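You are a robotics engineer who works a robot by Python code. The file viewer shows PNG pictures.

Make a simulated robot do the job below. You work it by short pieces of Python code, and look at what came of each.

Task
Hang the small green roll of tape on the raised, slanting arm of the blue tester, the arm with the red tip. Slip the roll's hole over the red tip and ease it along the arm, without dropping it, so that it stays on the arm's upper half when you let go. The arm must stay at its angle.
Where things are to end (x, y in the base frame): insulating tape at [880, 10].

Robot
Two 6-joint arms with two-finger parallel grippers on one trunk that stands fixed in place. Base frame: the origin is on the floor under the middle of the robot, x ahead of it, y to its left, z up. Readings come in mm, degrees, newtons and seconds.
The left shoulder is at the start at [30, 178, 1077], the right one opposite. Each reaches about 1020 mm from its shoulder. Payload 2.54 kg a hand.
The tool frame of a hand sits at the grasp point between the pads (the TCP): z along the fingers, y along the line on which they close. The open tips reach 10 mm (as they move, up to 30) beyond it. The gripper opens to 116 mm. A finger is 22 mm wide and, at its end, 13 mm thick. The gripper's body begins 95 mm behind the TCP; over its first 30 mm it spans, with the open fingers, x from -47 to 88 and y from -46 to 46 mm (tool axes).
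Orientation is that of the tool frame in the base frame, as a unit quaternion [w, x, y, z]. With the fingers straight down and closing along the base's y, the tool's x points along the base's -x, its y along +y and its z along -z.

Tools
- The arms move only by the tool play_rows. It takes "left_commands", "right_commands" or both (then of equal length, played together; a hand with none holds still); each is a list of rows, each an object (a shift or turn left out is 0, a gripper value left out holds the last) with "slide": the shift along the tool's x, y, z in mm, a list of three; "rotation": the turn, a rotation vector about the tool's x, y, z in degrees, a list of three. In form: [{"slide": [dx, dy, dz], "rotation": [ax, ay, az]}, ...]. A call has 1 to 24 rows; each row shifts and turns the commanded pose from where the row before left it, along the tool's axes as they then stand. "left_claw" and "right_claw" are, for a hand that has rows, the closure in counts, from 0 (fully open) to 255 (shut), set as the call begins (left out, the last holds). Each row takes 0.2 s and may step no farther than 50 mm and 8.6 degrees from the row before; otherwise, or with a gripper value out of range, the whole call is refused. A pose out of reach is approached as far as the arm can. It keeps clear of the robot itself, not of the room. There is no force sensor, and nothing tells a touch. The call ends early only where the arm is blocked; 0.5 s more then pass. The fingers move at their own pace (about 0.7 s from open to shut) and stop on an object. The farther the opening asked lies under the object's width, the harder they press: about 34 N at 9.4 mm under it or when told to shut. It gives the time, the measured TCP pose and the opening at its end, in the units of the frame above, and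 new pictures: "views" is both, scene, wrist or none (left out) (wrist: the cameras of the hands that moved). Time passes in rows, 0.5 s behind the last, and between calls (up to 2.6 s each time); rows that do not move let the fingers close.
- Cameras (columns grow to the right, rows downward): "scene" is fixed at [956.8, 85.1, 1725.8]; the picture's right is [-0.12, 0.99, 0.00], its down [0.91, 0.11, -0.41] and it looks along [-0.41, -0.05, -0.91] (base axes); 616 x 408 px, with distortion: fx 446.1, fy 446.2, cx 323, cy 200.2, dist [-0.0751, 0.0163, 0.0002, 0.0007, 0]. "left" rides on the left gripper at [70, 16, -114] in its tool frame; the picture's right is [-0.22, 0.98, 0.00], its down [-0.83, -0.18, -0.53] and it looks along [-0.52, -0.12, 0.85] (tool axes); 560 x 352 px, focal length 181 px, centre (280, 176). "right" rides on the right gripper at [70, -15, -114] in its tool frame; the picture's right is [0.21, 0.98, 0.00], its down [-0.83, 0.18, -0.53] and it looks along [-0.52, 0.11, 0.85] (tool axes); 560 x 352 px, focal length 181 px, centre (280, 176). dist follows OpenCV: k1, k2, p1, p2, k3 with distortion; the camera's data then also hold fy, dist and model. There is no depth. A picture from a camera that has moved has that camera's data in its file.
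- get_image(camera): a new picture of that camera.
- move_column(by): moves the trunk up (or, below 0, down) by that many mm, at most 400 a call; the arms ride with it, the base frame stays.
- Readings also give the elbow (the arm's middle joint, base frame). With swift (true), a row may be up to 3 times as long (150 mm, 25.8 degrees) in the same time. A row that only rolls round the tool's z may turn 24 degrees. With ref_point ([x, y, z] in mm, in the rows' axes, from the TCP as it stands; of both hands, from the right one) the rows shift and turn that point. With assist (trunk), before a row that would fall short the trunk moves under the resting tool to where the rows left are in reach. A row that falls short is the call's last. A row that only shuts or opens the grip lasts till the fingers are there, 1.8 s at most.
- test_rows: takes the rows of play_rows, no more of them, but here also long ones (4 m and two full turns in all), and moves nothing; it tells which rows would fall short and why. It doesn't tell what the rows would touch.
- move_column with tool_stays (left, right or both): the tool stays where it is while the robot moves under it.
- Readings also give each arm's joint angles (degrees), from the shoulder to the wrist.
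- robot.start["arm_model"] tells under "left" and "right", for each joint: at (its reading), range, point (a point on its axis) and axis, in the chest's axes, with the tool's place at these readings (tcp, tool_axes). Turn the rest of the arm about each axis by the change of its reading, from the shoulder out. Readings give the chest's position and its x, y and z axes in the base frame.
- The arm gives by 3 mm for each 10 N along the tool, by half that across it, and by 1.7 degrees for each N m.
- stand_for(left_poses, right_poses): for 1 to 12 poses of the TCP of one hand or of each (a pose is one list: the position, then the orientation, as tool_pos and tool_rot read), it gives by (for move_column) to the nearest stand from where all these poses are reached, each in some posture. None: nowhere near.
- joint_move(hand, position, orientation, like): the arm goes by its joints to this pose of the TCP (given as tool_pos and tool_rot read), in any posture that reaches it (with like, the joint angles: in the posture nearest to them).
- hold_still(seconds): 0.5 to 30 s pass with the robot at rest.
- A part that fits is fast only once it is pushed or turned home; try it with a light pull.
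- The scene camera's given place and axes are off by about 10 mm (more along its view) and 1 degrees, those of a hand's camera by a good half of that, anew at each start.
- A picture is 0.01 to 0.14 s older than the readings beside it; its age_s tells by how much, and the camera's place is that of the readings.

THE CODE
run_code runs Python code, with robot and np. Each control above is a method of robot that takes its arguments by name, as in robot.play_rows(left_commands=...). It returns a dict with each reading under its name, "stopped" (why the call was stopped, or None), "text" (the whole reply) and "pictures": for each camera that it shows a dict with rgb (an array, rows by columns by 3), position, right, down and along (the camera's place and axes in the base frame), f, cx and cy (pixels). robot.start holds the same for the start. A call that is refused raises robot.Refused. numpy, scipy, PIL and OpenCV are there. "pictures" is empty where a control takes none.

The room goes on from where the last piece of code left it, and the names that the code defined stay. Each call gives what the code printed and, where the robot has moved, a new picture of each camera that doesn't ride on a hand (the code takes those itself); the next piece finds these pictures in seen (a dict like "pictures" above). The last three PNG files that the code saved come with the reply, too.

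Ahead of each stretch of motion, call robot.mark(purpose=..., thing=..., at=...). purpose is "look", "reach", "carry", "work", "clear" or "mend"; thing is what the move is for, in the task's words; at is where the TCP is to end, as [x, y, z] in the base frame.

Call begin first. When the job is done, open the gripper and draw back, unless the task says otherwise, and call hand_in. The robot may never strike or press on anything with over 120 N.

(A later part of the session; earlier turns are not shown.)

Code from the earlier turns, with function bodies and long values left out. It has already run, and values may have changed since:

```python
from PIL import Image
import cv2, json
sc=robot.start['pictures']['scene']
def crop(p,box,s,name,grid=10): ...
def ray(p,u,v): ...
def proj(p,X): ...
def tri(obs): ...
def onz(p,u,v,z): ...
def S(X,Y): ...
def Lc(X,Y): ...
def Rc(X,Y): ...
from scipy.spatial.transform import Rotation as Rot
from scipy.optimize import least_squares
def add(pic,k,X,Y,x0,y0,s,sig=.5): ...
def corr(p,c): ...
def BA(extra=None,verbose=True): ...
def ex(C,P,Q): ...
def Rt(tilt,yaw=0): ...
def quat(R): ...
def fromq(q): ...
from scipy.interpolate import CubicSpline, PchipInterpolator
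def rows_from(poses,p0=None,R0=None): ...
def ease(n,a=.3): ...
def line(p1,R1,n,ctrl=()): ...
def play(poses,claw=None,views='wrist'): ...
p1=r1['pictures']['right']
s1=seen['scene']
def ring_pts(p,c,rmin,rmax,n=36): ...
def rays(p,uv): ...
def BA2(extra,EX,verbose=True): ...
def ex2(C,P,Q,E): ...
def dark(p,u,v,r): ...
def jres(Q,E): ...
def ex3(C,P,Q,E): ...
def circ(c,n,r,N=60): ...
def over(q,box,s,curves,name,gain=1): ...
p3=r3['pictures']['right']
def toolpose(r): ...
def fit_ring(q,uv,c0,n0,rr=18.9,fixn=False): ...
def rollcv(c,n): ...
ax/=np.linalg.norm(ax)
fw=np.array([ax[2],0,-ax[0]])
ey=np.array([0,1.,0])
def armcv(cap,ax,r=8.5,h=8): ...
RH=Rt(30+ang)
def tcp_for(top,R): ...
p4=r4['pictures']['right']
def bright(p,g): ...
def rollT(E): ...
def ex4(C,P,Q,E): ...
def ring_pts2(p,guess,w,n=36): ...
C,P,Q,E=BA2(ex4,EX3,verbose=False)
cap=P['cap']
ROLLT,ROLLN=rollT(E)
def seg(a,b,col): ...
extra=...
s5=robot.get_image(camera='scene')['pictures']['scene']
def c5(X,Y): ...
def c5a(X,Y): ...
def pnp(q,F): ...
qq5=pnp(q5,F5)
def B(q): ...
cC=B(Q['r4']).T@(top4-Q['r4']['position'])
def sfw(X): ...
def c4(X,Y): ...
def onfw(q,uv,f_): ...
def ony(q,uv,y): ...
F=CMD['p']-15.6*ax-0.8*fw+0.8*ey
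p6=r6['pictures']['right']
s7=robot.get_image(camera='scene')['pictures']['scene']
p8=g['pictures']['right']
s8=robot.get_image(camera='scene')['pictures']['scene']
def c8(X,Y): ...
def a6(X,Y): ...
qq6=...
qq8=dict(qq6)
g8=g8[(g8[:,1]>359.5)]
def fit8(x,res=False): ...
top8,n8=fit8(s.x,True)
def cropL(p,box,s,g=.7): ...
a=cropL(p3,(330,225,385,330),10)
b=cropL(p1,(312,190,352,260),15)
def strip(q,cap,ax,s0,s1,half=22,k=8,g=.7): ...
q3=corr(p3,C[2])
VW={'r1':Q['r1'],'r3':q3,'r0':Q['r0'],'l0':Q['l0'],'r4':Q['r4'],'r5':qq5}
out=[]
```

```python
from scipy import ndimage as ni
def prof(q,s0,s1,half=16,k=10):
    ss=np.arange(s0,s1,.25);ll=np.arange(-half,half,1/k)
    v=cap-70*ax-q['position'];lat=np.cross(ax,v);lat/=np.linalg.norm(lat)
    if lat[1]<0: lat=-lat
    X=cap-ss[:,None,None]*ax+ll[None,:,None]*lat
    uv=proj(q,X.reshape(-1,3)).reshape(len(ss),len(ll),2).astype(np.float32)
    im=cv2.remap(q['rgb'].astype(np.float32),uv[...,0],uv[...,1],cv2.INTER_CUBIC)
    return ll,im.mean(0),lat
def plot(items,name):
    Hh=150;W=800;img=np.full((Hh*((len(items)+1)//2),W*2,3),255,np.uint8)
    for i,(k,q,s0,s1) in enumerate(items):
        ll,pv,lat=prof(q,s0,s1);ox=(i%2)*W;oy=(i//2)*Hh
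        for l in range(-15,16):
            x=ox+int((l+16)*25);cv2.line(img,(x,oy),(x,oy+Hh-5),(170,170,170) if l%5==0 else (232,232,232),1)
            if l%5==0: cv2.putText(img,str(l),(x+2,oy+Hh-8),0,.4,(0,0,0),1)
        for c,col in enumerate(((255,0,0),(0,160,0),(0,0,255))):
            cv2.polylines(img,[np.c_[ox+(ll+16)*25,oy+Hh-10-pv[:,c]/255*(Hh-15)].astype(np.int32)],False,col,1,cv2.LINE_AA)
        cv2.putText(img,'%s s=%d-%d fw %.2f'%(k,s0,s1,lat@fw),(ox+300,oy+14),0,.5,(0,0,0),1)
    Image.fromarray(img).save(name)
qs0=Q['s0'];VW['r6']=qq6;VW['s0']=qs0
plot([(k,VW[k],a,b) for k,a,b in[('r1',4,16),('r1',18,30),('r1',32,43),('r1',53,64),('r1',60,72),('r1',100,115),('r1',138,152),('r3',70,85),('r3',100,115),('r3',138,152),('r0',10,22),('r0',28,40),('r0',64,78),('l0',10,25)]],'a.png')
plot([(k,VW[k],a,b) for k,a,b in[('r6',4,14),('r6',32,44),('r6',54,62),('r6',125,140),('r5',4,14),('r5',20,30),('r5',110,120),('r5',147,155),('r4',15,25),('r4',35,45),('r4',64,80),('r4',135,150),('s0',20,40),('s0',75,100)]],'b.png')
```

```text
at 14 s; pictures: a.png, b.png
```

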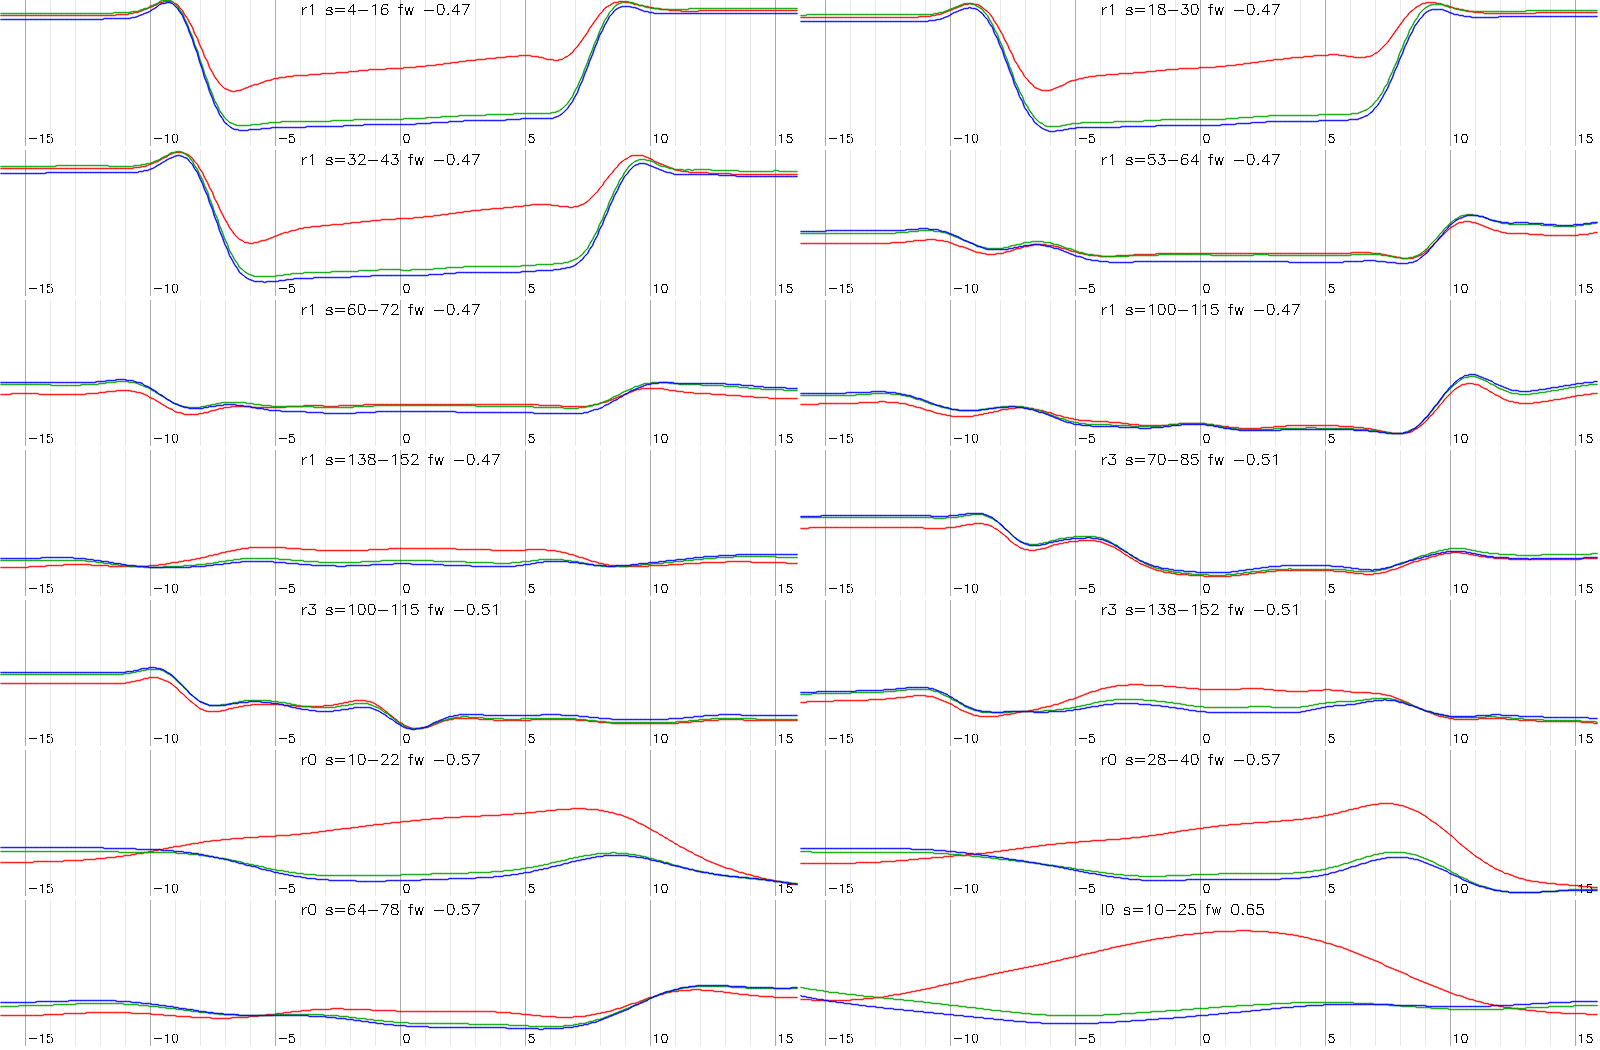

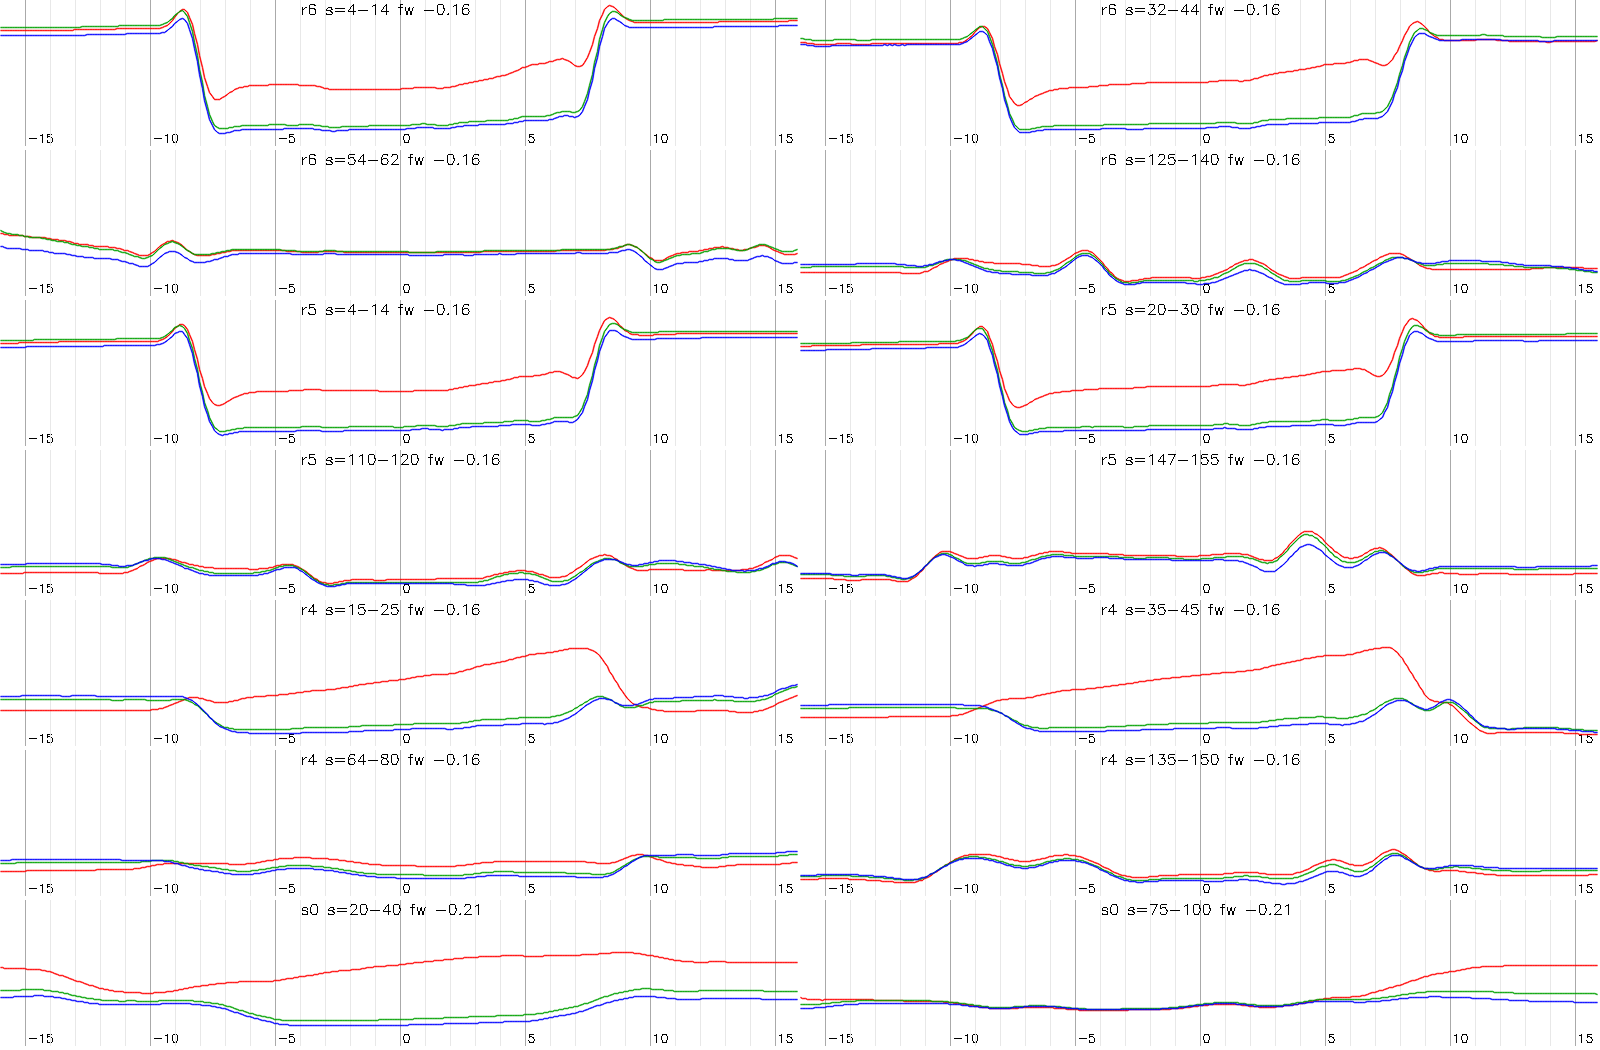

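```python
top6p=qq6['position']+B(qq6)@cC
DEL=top6p-RH.apply(ROLLT)-F;print('true tcp - cmd',DEL.round(1))
def updir(a): a=np.radians(a);return np.array([-np.sin(a),0,np.cos(a)])
def fwdir(a): a=np.radians(a);return np.array([np.cos(a),0,np.sin(a)])
AB=21.5;bu=updir(AB);bf=fwdir(AB);B58=cap-58*ax-0.5*fw-0.6*ey
def bar(s,f=0,y=0): return B58-(s-58)*bu+f*bf+y*ey
def inbar(X): d=X-B58;return np.array([58-d@bu,d@bf,d[1]]).round(1)
for k in('blkO1','blkO2','blkB1','pintip','bar1','bar2','cap'):print(k,inbar(P[k]))
c8w=top8-9.5*n8;print('roll centre',c8w.round(1),inbar(c8w))
TG=52;RG2=Rt(TG);a0=-np.degrees(np.arcsin(n8[0]));REL=TG-a0;print('rel',REL)
RC=np.array([0,0,18.])
G2=c8w-RG2.apply(RC)-DEL
def ringpose(c,a): R=Rt(a+REL);return (c-R.apply(RC)-DEL,R)
po=line(G2,RG2,6)
seq=po+[ringpose(c8w+(bar(96,-10.4)-c8w)*u,a0+(AB-a0)*u) for u in ease(6)]+[ringpose(bar(60,-10.4),AB),ringpose(bar(35,-10.4),18)]
capn=cap+np.array([-2.8,0,-1])
for p_,R_ in seq:
    tp=R_.inv().apply(capn-(p_+DEL));lo=p_+R_.apply([[88,0,-95],[88,0,-125]])
    print(p_.round(),'tip in tool',tp.round(),'body low',lo.round().tolist())
print(robot.test_rows(right_commands=rows_from(seq))['text'])
# least friction for the roll to sit on the shoulder or on the block
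from scipy.optimize import linprog
def need_mu(cont,com,g):
    def ok(mu):
        cols=[]
        for p_,n_ in cont:
            n_=np.array(n_,float);n_/=np.linalg.norm(n_);t1=np.cross(n_,[.3,.5,.8]);t1/=np.linalg.norm(t1);t2=np.cross(n_,t1)
            for a_ in np.linspace(0,2*np.pi,24,endpoint=False):
                f_=n_+mu*(np.cos(a_)*t1+np.sin(a_)*t2);cols.append(np.r_[f_,np.cross(np.array(p_)-com,f_)])
        return linprog(np.ones(len(cols)),A_eq=np.array(cols).T,b_eq=np.r_[-g,0,0,0]).status==0
    if not ok(3):return None
    lo,hi=0,3
    for _ in range(10):
        m=(lo+hi)/2
        if ok(m):hi=m
        else:lo=m
    return round(hi,2)
g=np.array([-np.sin(np.radians(18)),0,-np.cos(np.radians(18))])
for be in(0,10,20,25,30,35,40,45,55):
    u=np.array([np.cos(np.radians(be)),np.sin(np.radians(be)),0]);c=-9*u;K=np.array([5.4,9,0])
    cont=[(8*u+[0,0,19],u),(8*u,u),(K,[0,0,1])]+([(K*[1,-1,1],[0,0,1])] if be==0 else [])
    print('shoulder',be,'overlap',round(np.linalg.norm(K-c)-17,1),need_mu(cont,c+[0,0,9.5],g))
g=np.array([-np.sin(np.radians(23)),0,-np.cos(np.radians(23))])
print('block',need_mu([([-4.5,9,19],[-.85,.53,0]),([-4.5,-9,19],[-.85,-.53,0]),([-6.5,4.5,0],[0,0,1]),([-6.5,-4.5,0],[0,0,1])],np.array([9.9,0,9.5]),g))
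```

```text
true tcp - cmd [-0.5 -0.8  0.6]
blkO1 [ 74.3 -14.9  -4.9]
blkO2 [ 74.1 -16.2   4.1]
blkB1 [125.2 -15.6  -5.2]
pintip [ 80.2 -28.4  -0.2]
bar1 [46.1 -6.  -8.3]
bar2 [46.7 -7.2  8.3]
cap [0.1 3.3 0.6]
roll centre [911.9   8.1 836.2] [119.4  -4.8   0.8]
rel 55.37315653022248
[883.   8. 898.] tip in tool [-32.   1. -40.] body low [[754.0, 8.0, 894.0], [731.0, 8.0, 914.0]]
[886.   8. 887.] tip in tool [-39.   0. -50.] body low [[757.0, 8.0, 881.0], [734.0, 8.0, 901.0]]
[890.   9. 875.] tip in tool [-46.   0. -60.] body low [[761.0, 9.0, 868.0], [737.0, 9.0, 887.0]]
[893.   9. 863.] tip in tool [-54.   0. -69.] body low [[764.0, 9.0, 854.0], [741.0, 9.0, 873.0]]
[897.   9. 852.] tip in tool [-62.  -0. -78.] body low [[768.0, 9.0, 841.0], [744.0, 9.0, 860.0]]
[898.   9. 847.] tip in tool [-65.  -0. -82.] body low [[769.0, 9.0, 836.0], [746.0, 9.0, 854.0]]
[897.   9. 848.] tip in tool [-68.  -0. -78.] body low [[768.0, 9.0, 832.0], [744.0, 9.0, 850.0]]
[893.   9. 850.] tip in tool [-74.   0. -67.] body low [[766.0, 9.0, 824.0], [741.0, 9.0, 839.0]]
[889.   8. 853.] tip in tool [-79.   0. -55.] body low [[766.0, 8.0, 815.0], [739.0, 8.0, 828.0]]
[886.   8. 856.] tip in tool [-83.   0. -44.] body low [[766.0, 8.0, 806.0], [738.0, 8.0, 817.0]]
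[883.   8. 858.] tip in tool [-85.   1. -33.] body low [[768.0, 8.0, 798.0], [739.0, 8.0, 806.0]]
[881.   8. 859.] tip in tool [-85.   1. -28.] body low [[769.0, 8.0, 795.0], [739.0, 8.0, 802.0]]
[868.   8. 893.] tip in tool [-55.   1.  -7.] body low [[755.0, 8.0, 829.0], [726.0, 8.0, 836.0]]
[859.   8. 917.] tip in tool [-34.   1.   5.] body low [[743.0, 8.0, 860.0], [714.0, 8.0, 869.0]]
every row is in reach
shoulder 0 overlap -0.0 0.41
shoulder 10 overlap 0.7 None
shoulder 20 overlap 1.4 None
shoulder 25 overlap 1.6 None
shoulder 30 overlap 1.9 None
shoulder 35 overlap 2.1 0.62
shoulder 40 overlap 2.2 0.67
shoulder 45 overlap 2.4 0.74
shoulder 55 overlap 2.5 0.9
block 0.69
at 14 s; pictures: scene
```

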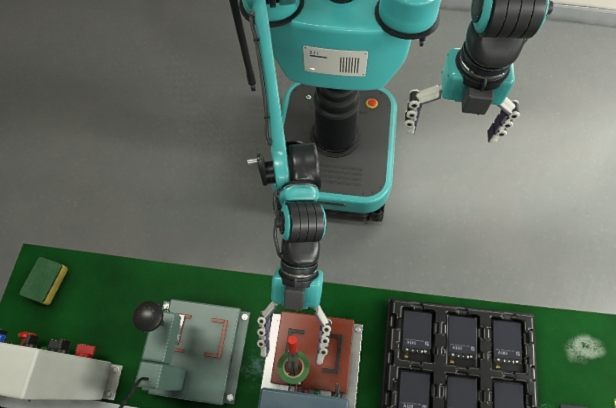

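```python
robot.mark(purpose='mend',thing='green roll of tape',at=G2.round().tolist())
r9=play(line(G2,RG2,6),views='none')
r10=play([(G2,RG2)],claw=131)
p10=r10['pictures']['right'];q10=corr(p10,C[2])
Image.fromarray(bright(p10,.8)['rgb']).resize((1400,880),Image.BICUBIC).save('r.png')
over(q10,(235,100,345,210),9,rollcv(top8,n8)+extra+[seg(P['hT1'],P['hT2'],(255,0,0))],'a.png',1.3)
s10=robot.get_image(camera='scene')['pictures']['scene']
over(corr(s10,C[0]),(255,315,330,400),11,rollcv(top8,n8)[:2]+armcv(cap,ax,8,7)[:1],'b.png')
```

```text
stopped None t 15.7 pos [896.1, 8.4, 846.9] cmd [898.2   8.9 846.6] rot err [ 0.1   0.15 -0.05] open 88.8 joints [-15.6, 70.3, 0.0, 126.4, -19.2, 40.6, 24.5] chest [3.3, 0.3, 1077.0]
stopped None t 16.4 pos [896.1, 8.3, 847.1] cmd [898.2   8.9 846.6] rot err [ 0.1   0.3  -0.05] open 61.0 joints [-15.6, 70.3, 0.0, 126.4, -19.1, 40.6, 24.5] chest [3.2, 0.4, 1077.0]
at 16 s; pictures: scene, r.png, a.png, b.png
```

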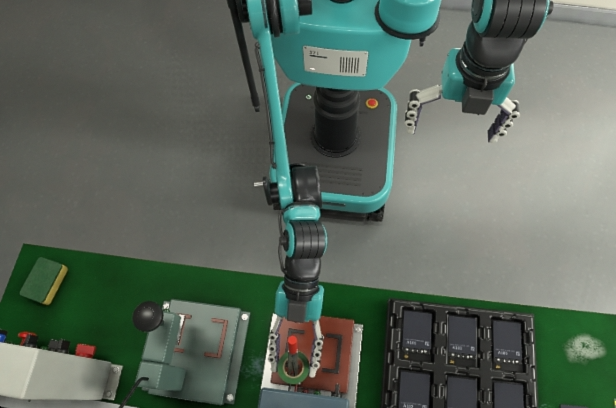

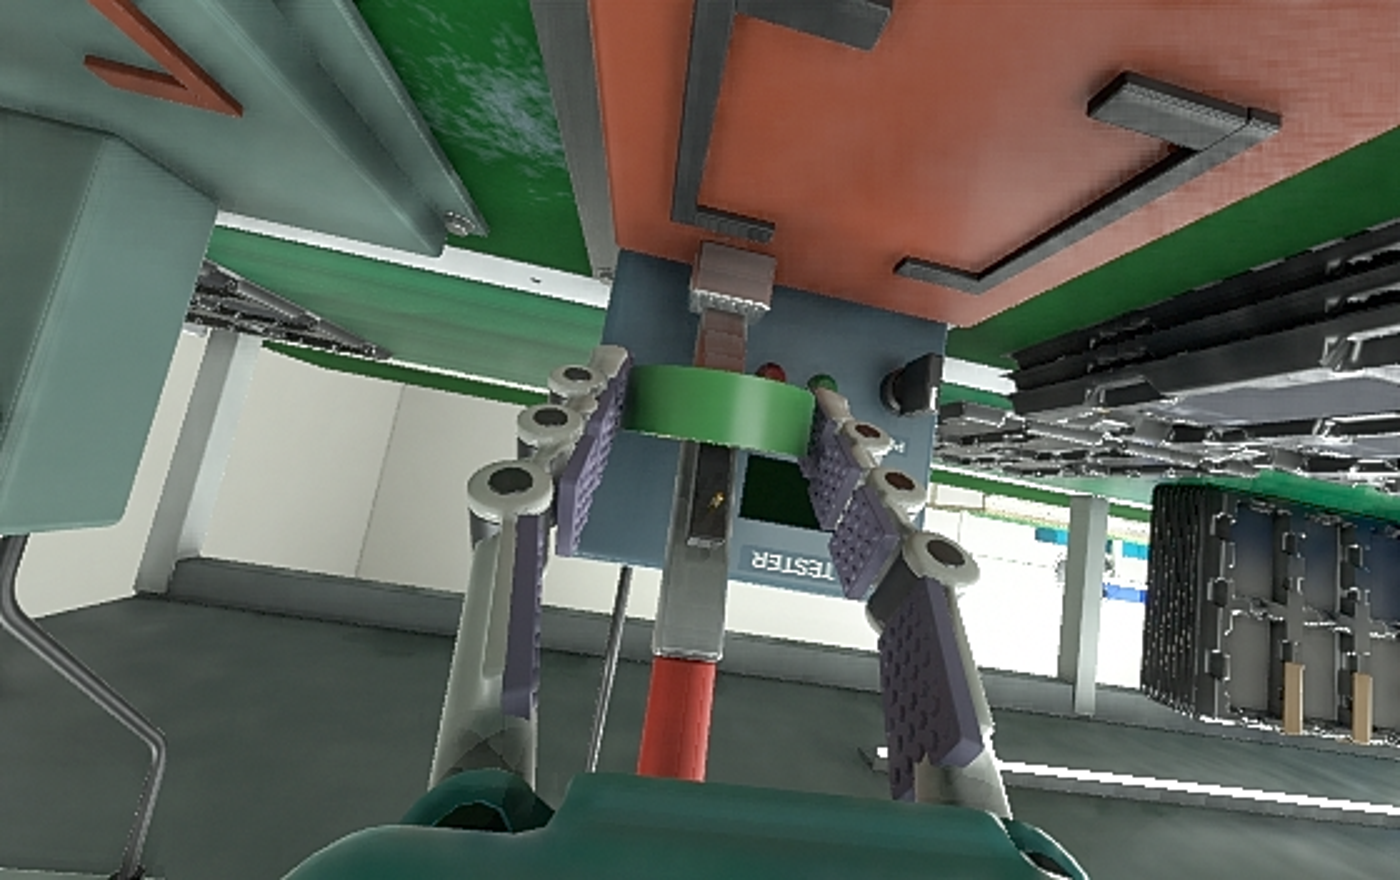

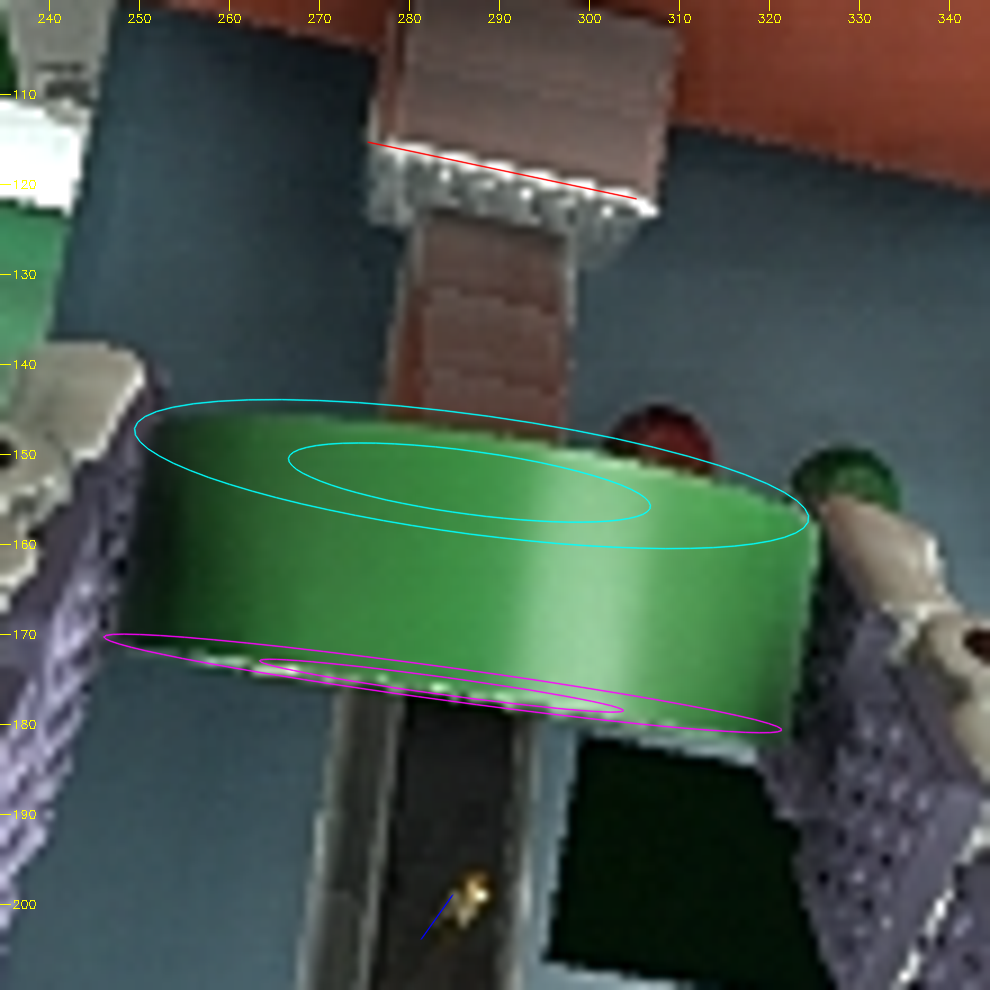

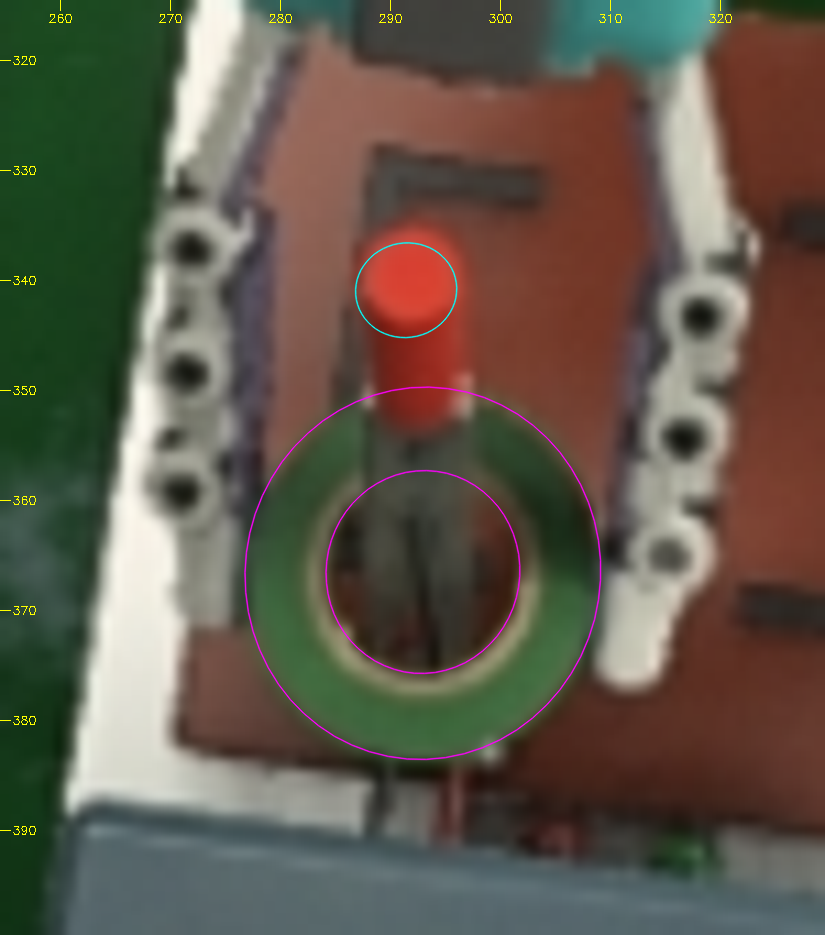

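```python
def d10(X,Y): return (235+X/9-.5,100+Y/9-.5)
qq10=pnp(q10,{'hT1':d10(383,149),'hT2':d10(654,210),'lampG':d10(848,497),'lampR':d10(660,455),'screwG2':(458/2.5-.5,224/2.5-.5),'LR':(977/2.5-.5,287/2.5-.5),'LL':(684/2.5-.5,216/2.5-.5)})
def vedge(p,us,v0,sign,w=3):
    im=p['rgb'].astype(np.float32);g=im[...,1]-.5*(im[...,0]+im[...,2]);out=[]
    for u,v in zip(us,v0):
        vv=np.arange(v-w,v+w,.1).astype(np.float32);val=cv2.remap(g,np.full_like(vv,u)[None],vv[None],cv2.INTER_CUBIC)[0]
        dv=ni.gaussian_filter1d(np.gradient(val)*sign,3);out.append((u,vv[np.argmax(dv)]))
    return np.array(out)
us=np.arange(256,321,4.)
bot10=vedge(p10,us,np.interp(us,[256,270,285,300,312,320],[145.5,146,147.5,150,152.5,155]),1)
us2=np.arange(254,318,4.);top10e=vedge(p10,us2,np.interp(us2,[254,270,285,300,317],[172.5,174.7,176.5,178.7,181]),-1)
print(bot10.round(1).tolist(),top10e.round(1).tolist())
qs10=corr(s10,C[0]);midS=ring_pts2(s10,g8,1.5)
def sil(q,c,n,r,uv,side):
    cu=proj(q,circ(c,n,r,300));X=circ(c,n,r,300);near=(X-c)@(q['position']-c)>0;cu=cu[near];cu=cu[np.argsort(cu[:,0])]
    return np.interp(uv[:,0],cu[:,0],cu[:,1])-uv[:,1]
def fit10(x,res=False):
    c=x[:3];n=np.array([x[3],x[4],1]);n/=np.linalg.norm(n);h=x[5]
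    if res:return c,n,h
    cu=proj(qs10,circ(c,n,18.9,400))
    return np.r_[sil(qq10,c,n,31.2,top10e,0)/.4,sil(qq10,c-h*n,n,31.2,bot10,0)/.4,np.sqrt(((midS[:,None]-cu)**2).sum(2).min(1)+1e-4)/.3,(x[3]-n8[0])/.03]
s=least_squares(fit10,np.r_[top8,n8[:2],19],x_scale=[1,1,1,.03,.03,1]);top10,n10,h10=fit10(s.x,True);print(s.cost,top10.round(1),n10.round(3),h10,inbar(top10-h10/2*n10))
f8=np.cross(ey,n10);f8/=np.linalg.norm(f8)
for nm,X in(('near top',top10-17*f8),('near bottom',top10-17*f8-h10*n10),('far bottom',top10+17*f8-h10*n10)):print(nm,inbar(X))
print('upper pin tip now',inbar(tri([(qq10,*d10(477,884)),(qq8,272+418/16-.5,114+140/16-.5)])[0]))
a=crop(bright(p10,.7),(252,185,302,285),11,'a.png')
def capc(s):
    im=s['rgb'].astype(np.float32);g=cv2.resize(im[328:358,280:304],None,fx=8,fy=8,interpolation=cv2.INTER_CUBIC)
    w=np.clip(g[...,0]-185,0,15)*(g[...,1]<110);yy,xx=np.mgrid[:240,:192];return np.array([280+((w*xx).sum()/w.sum()+.5)/8-.5,328+((w*yy).sum()/w.sum()+.5)/8-.5]).round(2)
print([capc(x) for x in(sc,s1,s5,s7,s8,s10)])
```

```text
pnp [-1.47 -1.11  0.15 -0.02  0.14 -0.03] [-0.5  0.3 -0.8 -0.2 -0.5  0.2  0.3  0.1  0.8  0.3  0.6 -0.3  0.2 -0.3]
[[256.0, 146.0], [260.0, 145.2], [264.0, 145.8], [268.0, 145.9], [272.0, 146.0], [276.0, 146.2], [280.0, 146.9], [284.0, 147.1], [288.0, 147.9], [292.0, 148.2], [296.0, 148.9], [300.0, 149.9], [304.0, 150.1], [308.0, 151.2], [312.0, 152.2], [316.0, 153.2], [320.0, 154.9]] [[254.0, 173.1], [258.0, 173.9], [262.0, 174.0], [266.0, 173.9], [270.0, 174.8], [274.0, 175.1], [278.0, 176.0], [282.0, 176.2], [286.0, 177.2], [290.0, 177.9], [294.0, 178.0], [298.0, 178.9], [302.0, 179.3], [306.0, 180.0], [310.0, 180.9], [314.0, 181.2]]
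7.956093790020222 [912.8   8.7 846.4] [0.073 0.04  0.997] 19.745611433739178 [119.   -4.6   1.1]
near top [102.8 -15.6   1.5]
near bottom [120.6 -24.2   0.7]
far bottom [135.3   6.5   0.7]
upper pin tip now [ 81.3 -30.7  -0.1]
[array([291.87, 341.24]), array([291.86, 341.24]), array([291.61, 341.35]), array([292.02, 339.65]), array([292.03, 339.65]), array([292.08, 339.8 ])]
at 16 s; pictures: a.png
```

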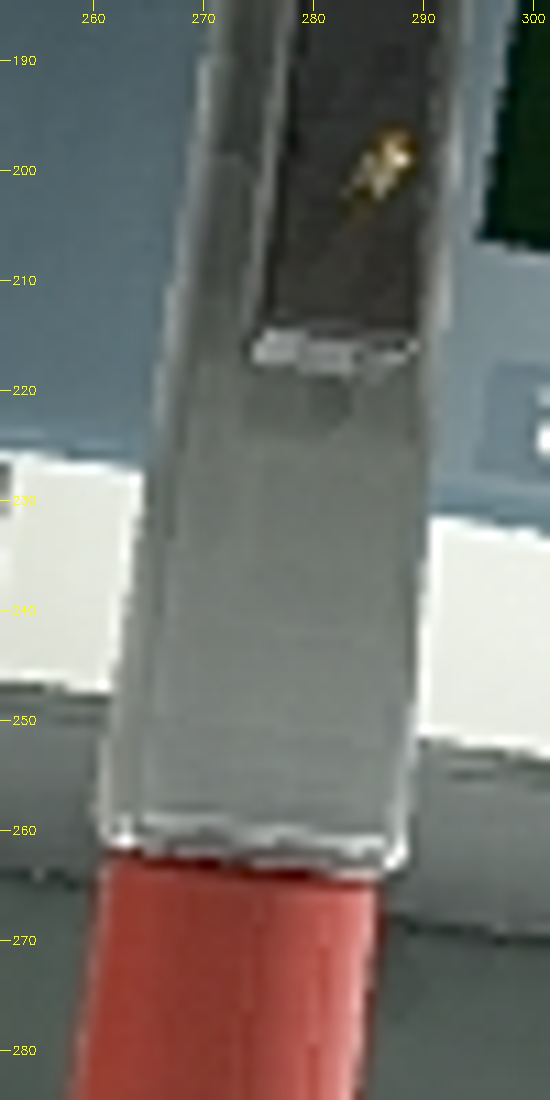

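```python
HR=19.4
c10=top10-h10/2*n10;a0=-np.degrees(np.arcsin(n10[0]));REL=TG-a0
RC=RG2.inv().apply(c10-G2-DEL);print(RC,REL)
po=[ringpose(c10+(bar(96,-10.2)-c10)*u,a0+(AB-a0)*u) for u in ease(8)]
robot.mark(purpose='mend',thing='green roll of tape',at=po[-1][0].round().tolist())
r11=play(po)
def look(r,c,a,box=(235,100,345,260),s=7):
    p=r['pictures']['right'];q=corr(p,C[2]);sN=robot.get_image(camera='scene')['pictures']['scene'];n=updir(a)
    b_=vedge(p,us,bot10[:,1],1,4);t_=vedge(p,us2,top10e[:,1],-1,4)
    print('edge shift bottom',(b_-bot10)[::2,1].round(1),'top',(t_-top10e)[::2,1].round(1),'cap px',capc(sN))
    top=c+HR/2*n
    over(q,box,s,[(circ(top,n,31.2),(255,0,255)),(circ(top-HR*n,n,31.2),(0,255,255))]+extra+[seg(P['hT1'],P['hT2'],(255,0,0)),seg(P['bar1'],P['bar2'],(255,0,0))],'a.png',1.4)
    over(corr(sN,C[0]),(255,310,330,400),11,[(circ(top,n,31.2),(255,0,255)),(circ(top,n,17),(255,0,255))]+armcv(cap,ax,8,7)[:1],'b.png')
    return p,sN
p11,s11=look(r11,bar(96,-10.2),AB)
```

```text
[-0.40056904  0.23832127 17.87694481] 56.21238935271953
stopped None t 18.5 pos [879.7, 8.4, 859.7] cmd [881.3   7.8 858.7] rot err [-0.13  0.3  -0.34] open 61.0 joints [-17.0, 73.6, 0.0, 143.1, -53.0, 20.8, 54.7] chest [3.2, 0.3, 1077.0]
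edge shift bottom [-0.1  0.   0.   0.  -0.1  0.1  0.5  0.3 -0.2] top [-0.2  0.   0.1 -0.2 -0.3  0.  -0.1  0.2] cap px [292.05 339.39]
at 19 s; pictures: scene, a.png, b.png
```

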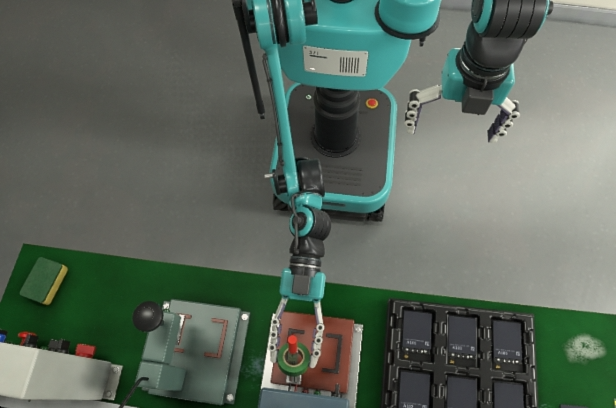

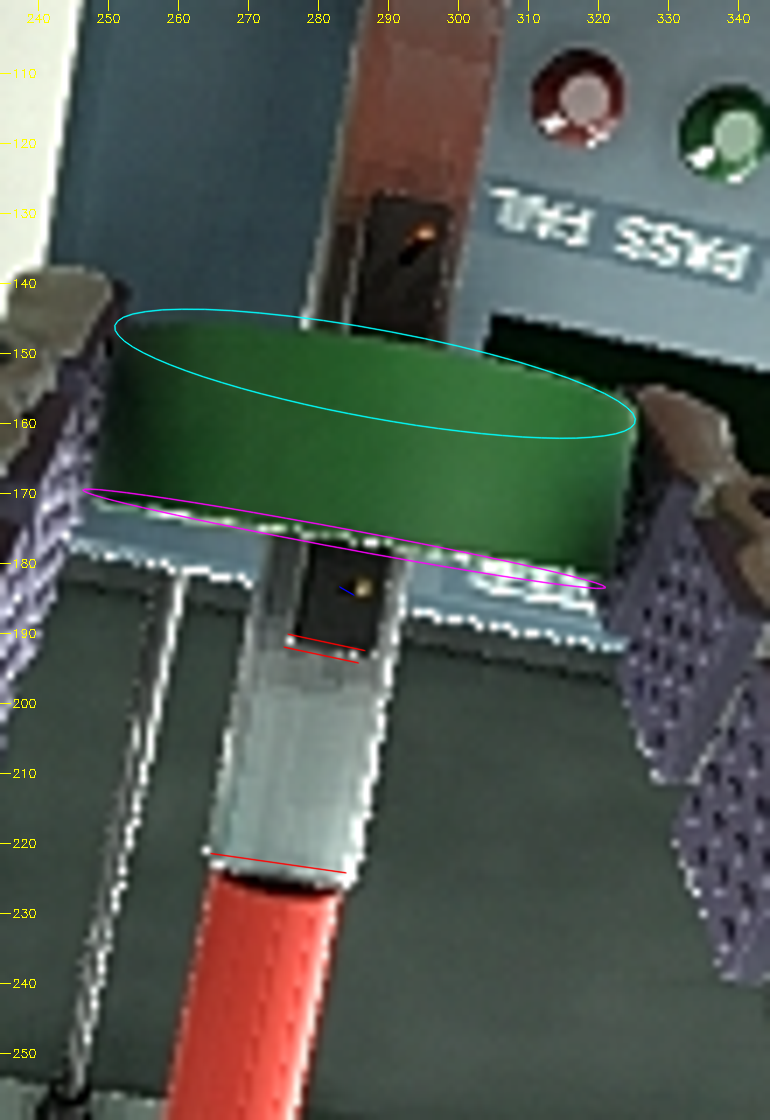

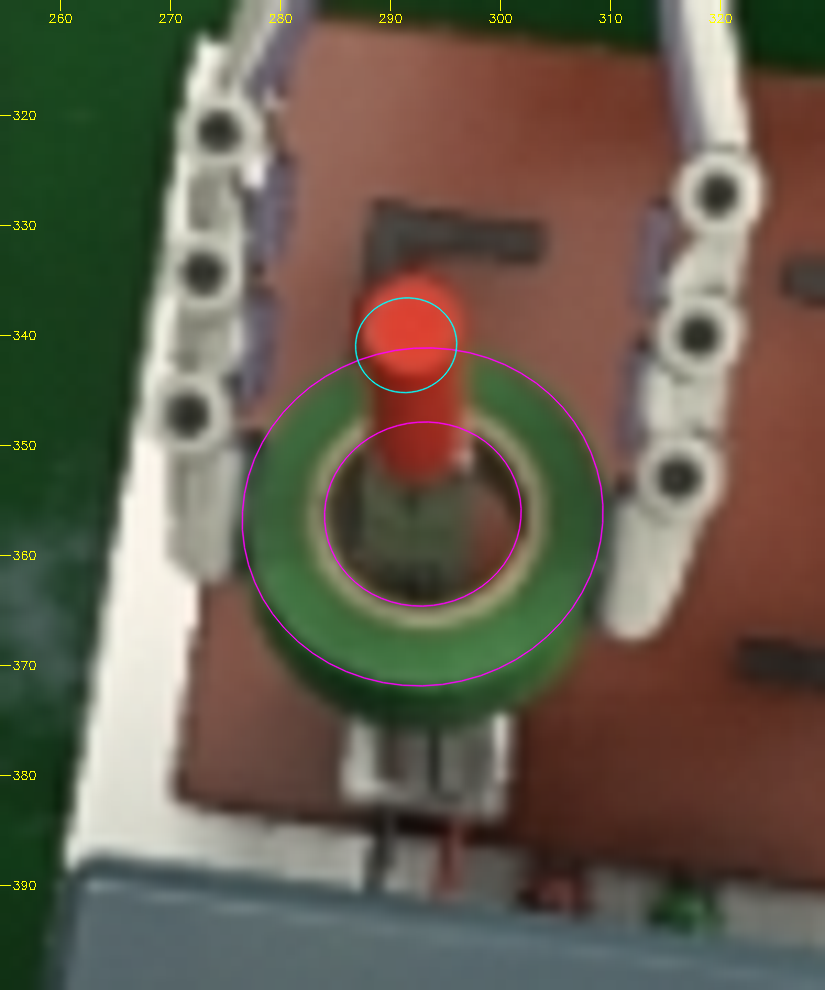

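```python
SIDE=2.8
def ringpose(c,a,side=None):
    side=SIDE if side is None else side
    R=Rot.from_rotvec(np.radians(side)*fwdir(a))*Rt(a+REL);return (c-R.apply(RC)-DEL,R)
nT=Rt(AB+REL).inv().apply(bu+np.tan(np.radians(SIDE))*ey);print('roll axis after',ringpose(bar(96),AB)[1].apply(nT),bu)
po=[ringpose(bar(96-10*u,-10.2-1.0*min(1,2*u),-0.4*u),AB,SIDE*min(1,1.5*u)) for u in ease(5)]
robot.mark(purpose='mend',thing='green roll of tape',at=po[-1][0].round().tolist())
r12=play(po)
p12,s12=look(r12,bar(86,-11.2,-.4),AB)
```

```text
roll axis after [-3.66939302e-01 -8.94545089e-18  9.31529686e-01] [-0.36650123  0.          0.93041757]
stopped None t 19.8 pos [875.0, 7.0, 867.0] cmd [876.7   7.  867.6] rot err [ 0.03  0.22 -0.21] open 61.0 joints [-16.4, 71.8, 0.0, 143.7, -49.8, 19.2, 53.9] chest [3.1, 0.3, 1077.0]
edge shift bottom [-1.  -1.  -1.1 -1.8 -2.  -2.  -1.5 -1.5 -1.3] top [ 0.7  0.7  2.2 -1.1 -1.2 -1.2  2.   1. ] cap px [292.07 339.01]
at 20 s; pictures: scene, a.png, b.png
```

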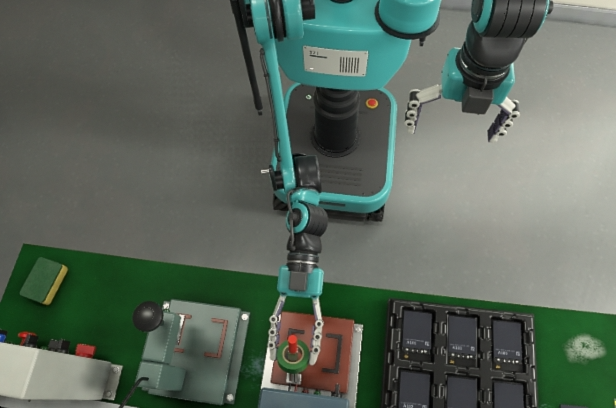

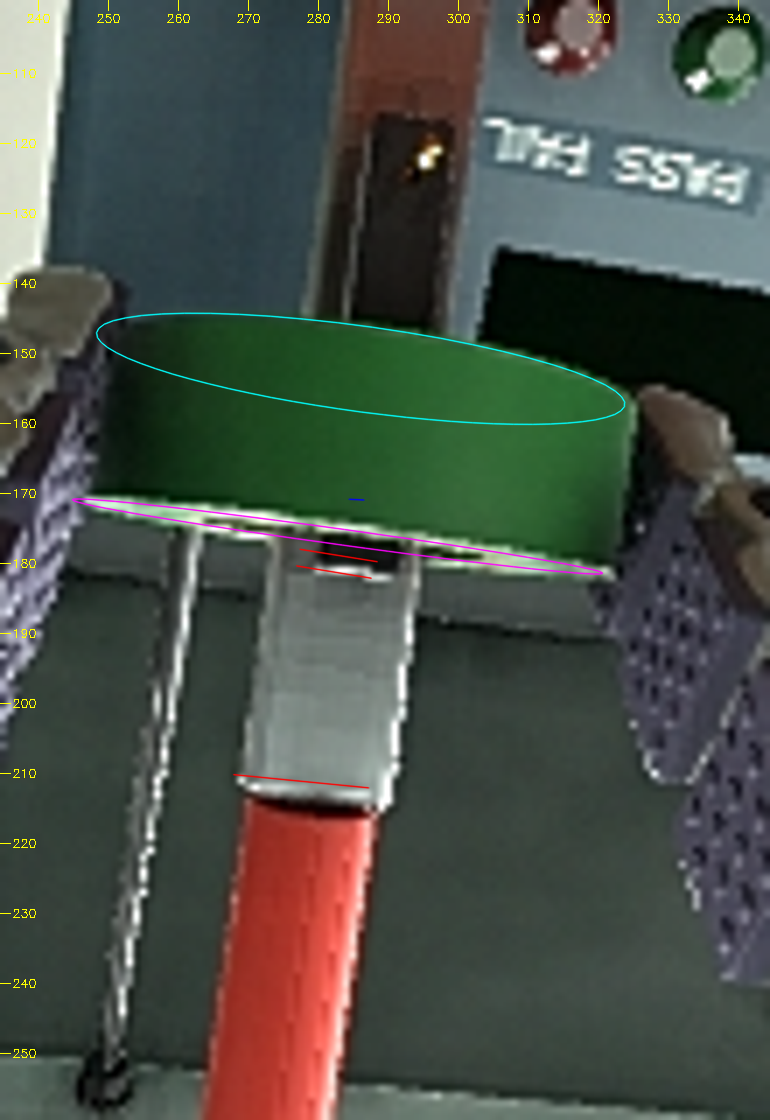

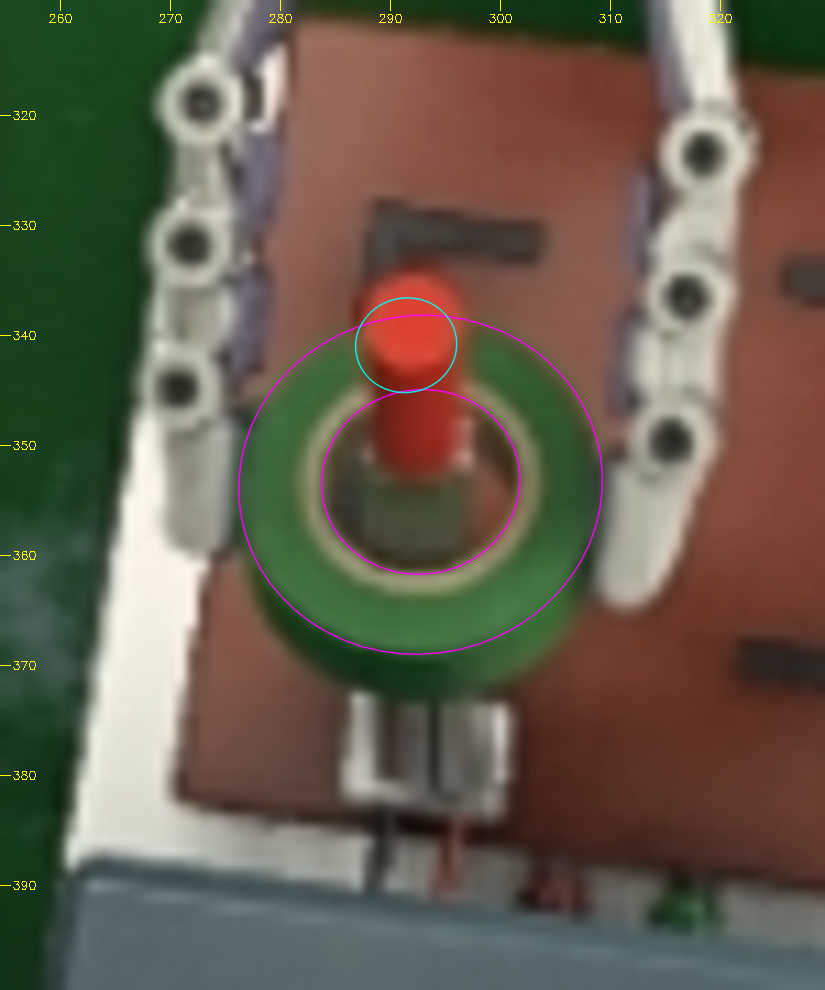

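```python
def sim2d(mu,tip,f0,s0,th0,back=7.3,front=-7.1,blk=-15.9,rp=1.2,zeta=1.,T=.5,tau=.006,slant=22.):
    # batch 2-D model in the bar frame: x=fw, z=-s ; th>0 is far side down
    mu,tip,f0,s0,th0=[np.array(a,float) for a in np.broadcast_arrays(mu,tip,f0,s0,th0)]
    h=9.7;r=17.;Ro=31.2;I=(Ro**2+r*r)/4+(2*h)**2/12;dt=2e-5
    x=f0.copy();z=-s0.copy();th=np.radians(th0);vx=0*x;vz=0*x;w=0*x
    gx,gz=-9810*np.sin(np.radians(slant)),-9810*np.cos(np.radians(slant));k=.5/tau**2;c=2*zeta*np.sqrt(k*.5);S={}
    for it in range(int(T/dt)):
        co,si=np.cos(th),np.sin(th);Fx=gx+0*x;Fz=gz+0*x;M=0*x
        def con(key,px,pz,nx,nz,d):
            nonlocal Fx,Fz,M
            ux=vx+w*pz;uz=vz-w*px;vn=ux*nx+uz*nz;vt=-ux*nz+uz*nx
            N=np.where(d>0,np.maximum(k*d-c*vn*np.minimum(d/.02,1),0),0);e=S.get(key,0*x)+vt*dt
            Tt=np.clip(-k*e-c*vt,-mu*N,mu*N);S[key]=np.clip(e,-mu*N/k,mu*N/k)
            fx=N*nx-Tt*nz;fz=N*nz+Tt*nx;Fx=Fx+fx;Fz=Fz+fz;M=M+pz*fx-px*fz
        for a in(-1,1):
            for b in(-1,1):
                px=a*r*co+b*h*si;pz=-a*r*si+b*h*co;X=x+px;Z=z+pz
                if a>0: con((a,b),px,pz,1.,0.,back-X)
                else:
                    con((a,b),px,pz,-1.,0.,X-front)
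                    d1=X-blk;d2=-74-Z;ins=(d1>0)&(d2>0)&(Z>-126);sd=d1<d2
                    con((a,b,1),px,pz,np.where(sd,-1.,0),np.where(sd,0,1.),np.where(ins,np.minimum(d1,d2),-1))
                    if b<0:
                        for sp in(80.7,119.): con((a,b,sp),px,pz,0.,1.,np.where((X>tip+rp)&(X<blk)&(Z>-sp),-sp+rp-Z,-1))
        for j,(cx,cz,rr) in enumerate(((tip+rp,-80.7,rp),(tip+rp,-119.,rp),(blk+.3,-74.3,.3))):
            dx=cx-x;dz=cz-z;lx=dx*co-dz*si;lz=dx*si+dz*co
            qx=np.clip(lx,-Ro,-r);qz=np.clip(lz,-h,h);ex_,ez=qx-lx,qz-lz;dd=np.hypot(ex_,ez)+1e-9
            nx=(ex_*co+ez*si)/dd;nz=(-ex_*si+ez*co)/dd
            con(('t',j),qx*co+qz*si,-qx*si+qz*co,nx,nz,rr-dd)
        con('floor',0*x,0*x,0.,1.,-155-z)
        vx+=Fx*dt;vz+=Fz*dt;w+=M/I*dt;x+=vx*dt;z+=vz*dt;th+=w*dt
    return -z,x,np.degrees(th)
np.set_printoptions(linewidth=200,suppress=True)
mus=np.array([.05,.15,.25,.35,.45,.55,.7,.9]);tips=np.array([-22,-23,-24,-25,-26,-26.5,-27.])
s_,x_,t_=sim2d(mus[None],tips[:,None],-4.6,69.3,2.8,T=.35,tau=.003)
print('first release: end s (rows: pin tip, columns: friction)',mus);print(np.c_[tips,s_.round()]);print(t_.round())
```

```text
first release: end s (rows: pin tip, columns: friction) [0.05 0.15 0.25 0.35 0.45 0.55 0.7  0.9 ]
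[[-22.  155.  155.  155.  155.  155.  155.  155.  122. ]
 [-23.  155.  155.  155.  155.  120.  155.  155.  156. ]
 [-24.  155.  155.  155.  155.  155.  155.  118.   79. ]
 [-25.  155.  155.  155.  117.  117.   79.   78.   81. ]
 [-26.  155.  155.  116.   76.   76.   80.   81.   81. ]
 [-26.5 155.   76.   83.   82.   82.   82.   80.   81. ]
 [-27.   83.   83.   83.   83.   82.   81.   80.   81. ]]
[[  0.  -0.  -0.   1.   0. -19. -26.  25.]
 [  0.  -0.  -0.   0.  24. -25. -30. -36.]
 [  0.  -0.  -0.   1.  15.  10.  25.  24.]
 [  0.   0. -11.  23.  25.  17.  24.  35.]
 [  1. -10.  24.  16.  20.  30.  33.  35.]
 [ -5.  16.  39.  37.  37.  36.  32.  35.]
 [ 39.  39.  39.  39.  37.  35.  31.  34.]]
at 20 s; pictures: none, as the robot has not moved
```

```python
mus=np.array([.1,.2,.3,.4,.5,.6,.7,.8,1.])
for nm,f0,s0,th0 in(('on block top',9.6,63.8,0.),('on block top, gap 1.5',8.4,63.5,0.),('on block top, tilted 12',6.,67.5,12.),('on pin, close to block',.5,69.5,0.),('on pin, tilted 20',-.7,75.8,20.)):
    s_,x_,t_=sim2d(mus[None],np.array([-23,-25.5])[:,None],f0,s0,th0,back=7.5,front=-7.3,T=.4,tau=.003,slant=22.5)
    print(nm,s_.round().tolist(),t_[1].round().tolist())
g=np.array([-np.sin(np.radians(22.)),0,-np.cos(np.radians(22.))])
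for be in(33,38,45,55,65):
    u=np.array([np.cos(np.radians(be)),np.sin(np.radians(be)),0]);K=np.array([-5,-9.,0]);c=K+17*u
    sup=[(np.array([x,y,0.]),[0,0,1]) for x in np.arange(-15.5,-4.9,.5) for y in(-4.5,-2,0,2,4.5) if np.hypot(x-c[0],y-c[1])>17 and (np.hypot(x+.5-c[0],y-c[1])<=17 or x==-5 or x==-15.5)]
    print(be,c.round(1),need_mu([(K+[0,0,19.4],-u)]+sup,c+[0,0,9.7],g))
```

```text
on block top [[83.0, 83.0, 83.0, 82.0, 82.0, 82.0, 82.0, 82.0, 81.0], [83.0, 83.0, 83.0, 82.0, 82.0, 82.0, 82.0, 82.0, 81.0]] [38.0, 38.0, 38.0, 37.0, 37.0, 37.0, 37.0, 36.0, 35.0]
on block top, gap 1.5 [[83.0, 83.0, 83.0, 82.0, 82.0, 82.0, 82.0, 82.0, 81.0], [83.0, 83.0, 83.0, 82.0, 82.0, 82.0, 82.0, 82.0, 81.0]] [38.0, 38.0, 38.0, 37.0, 37.0, 37.0, 37.0, 36.0, 35.0]
on block top, tilted 12 [[83.0, 83.0, 83.0, 82.0, 82.0, 82.0, 82.0, 82.0, 81.0], [83.0, 83.0, 83.0, 82.0, 82.0, 82.0, 82.0, 82.0, 81.0]] [38.0, 38.0, 38.0, 37.0, 37.0, 37.0, 36.0, 36.0, 35.0]
on pin, close to block [[155.0, 155.0, 155.0, 80.0, 82.0, 82.0, 83.0, 83.0, 82.0], [83.0, 83.0, 83.0, 82.0, 82.0, 82.0, 83.0, 83.0, 82.0]] [38.0, 38.0, 38.0, 37.0, 37.0, 37.0, 38.0, 38.0, 38.0]
on pin, tilted 20 [[155.0, 82.0, 82.0, 82.0, 82.0, 82.0, 82.0, 82.0, 82.0], [83.0, 83.0, 82.0, 82.0, 82.0, 82.0, 82.0, 82.0, 82.0]] [38.0, 38.0, 37.0, 37.0, 37.0, 37.0, 37.0, 37.0, 37.0]
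33 [9.3 0.3 0. ] 0.94
38 [8.4 1.5 0. ] 0.93
45 [7. 3. 0.] 0.89
55 [4.8 4.9 0. ] 0.87
65 [2.2 6.4 0. ] 0.92
at 20 s; pictures: none, as the robot has not moved
```

```python
REL-=2.0
def ringpath(keys,n):
    K=np.array(keys,float);d=np.r_[0,np.cumsum(np.linalg.norm(np.diff(K[:,:3],axis=0),axis=1)+1e-3)];f=PchipInterpolator(d/d[-1],K)
    return [ringpose(bar(*f(u)[:3]),f(u)[3]) for u in ease(n)]
po=ringpath([(86,-11.2,-.4,23.5),(78,-11.2,-.4,22),(68,-11,-.4,21.5),(52,-8,-.4,19),(34.5,-6.5,-.4,17)],9)
robot.mark(purpose='mend',thing='green roll of tape',at=po[-1][0].round().tolist())
r13=play(po)
p13,s13=look(r13,bar(34.5,-6.5,-.4),17,box=(235,70,345,230))
```

```text
stopped None t 21.9 pos [861.8, 7.2, 919.9] cmd [862.7   6.9 919.2] rot err [ 0.06  0.02 -0.15] open 61.0 joints [-16.7, 60.9, 0.0, 139.3, -37.9, 23.7, 43.0] chest [3.0, 0.3, 1077.0]
edge shift bottom [ 0.6 -1.  -1.  -1.8 -1.9 -1.8 -1.  -1.2 -1.2] top [ 0.7 -0.2  2.5 -1.  -1.3 -1.3 -1.2  1. ] cap px [292.09 339.07]
at 22 s; pictures: scene, a.png, b.png
```

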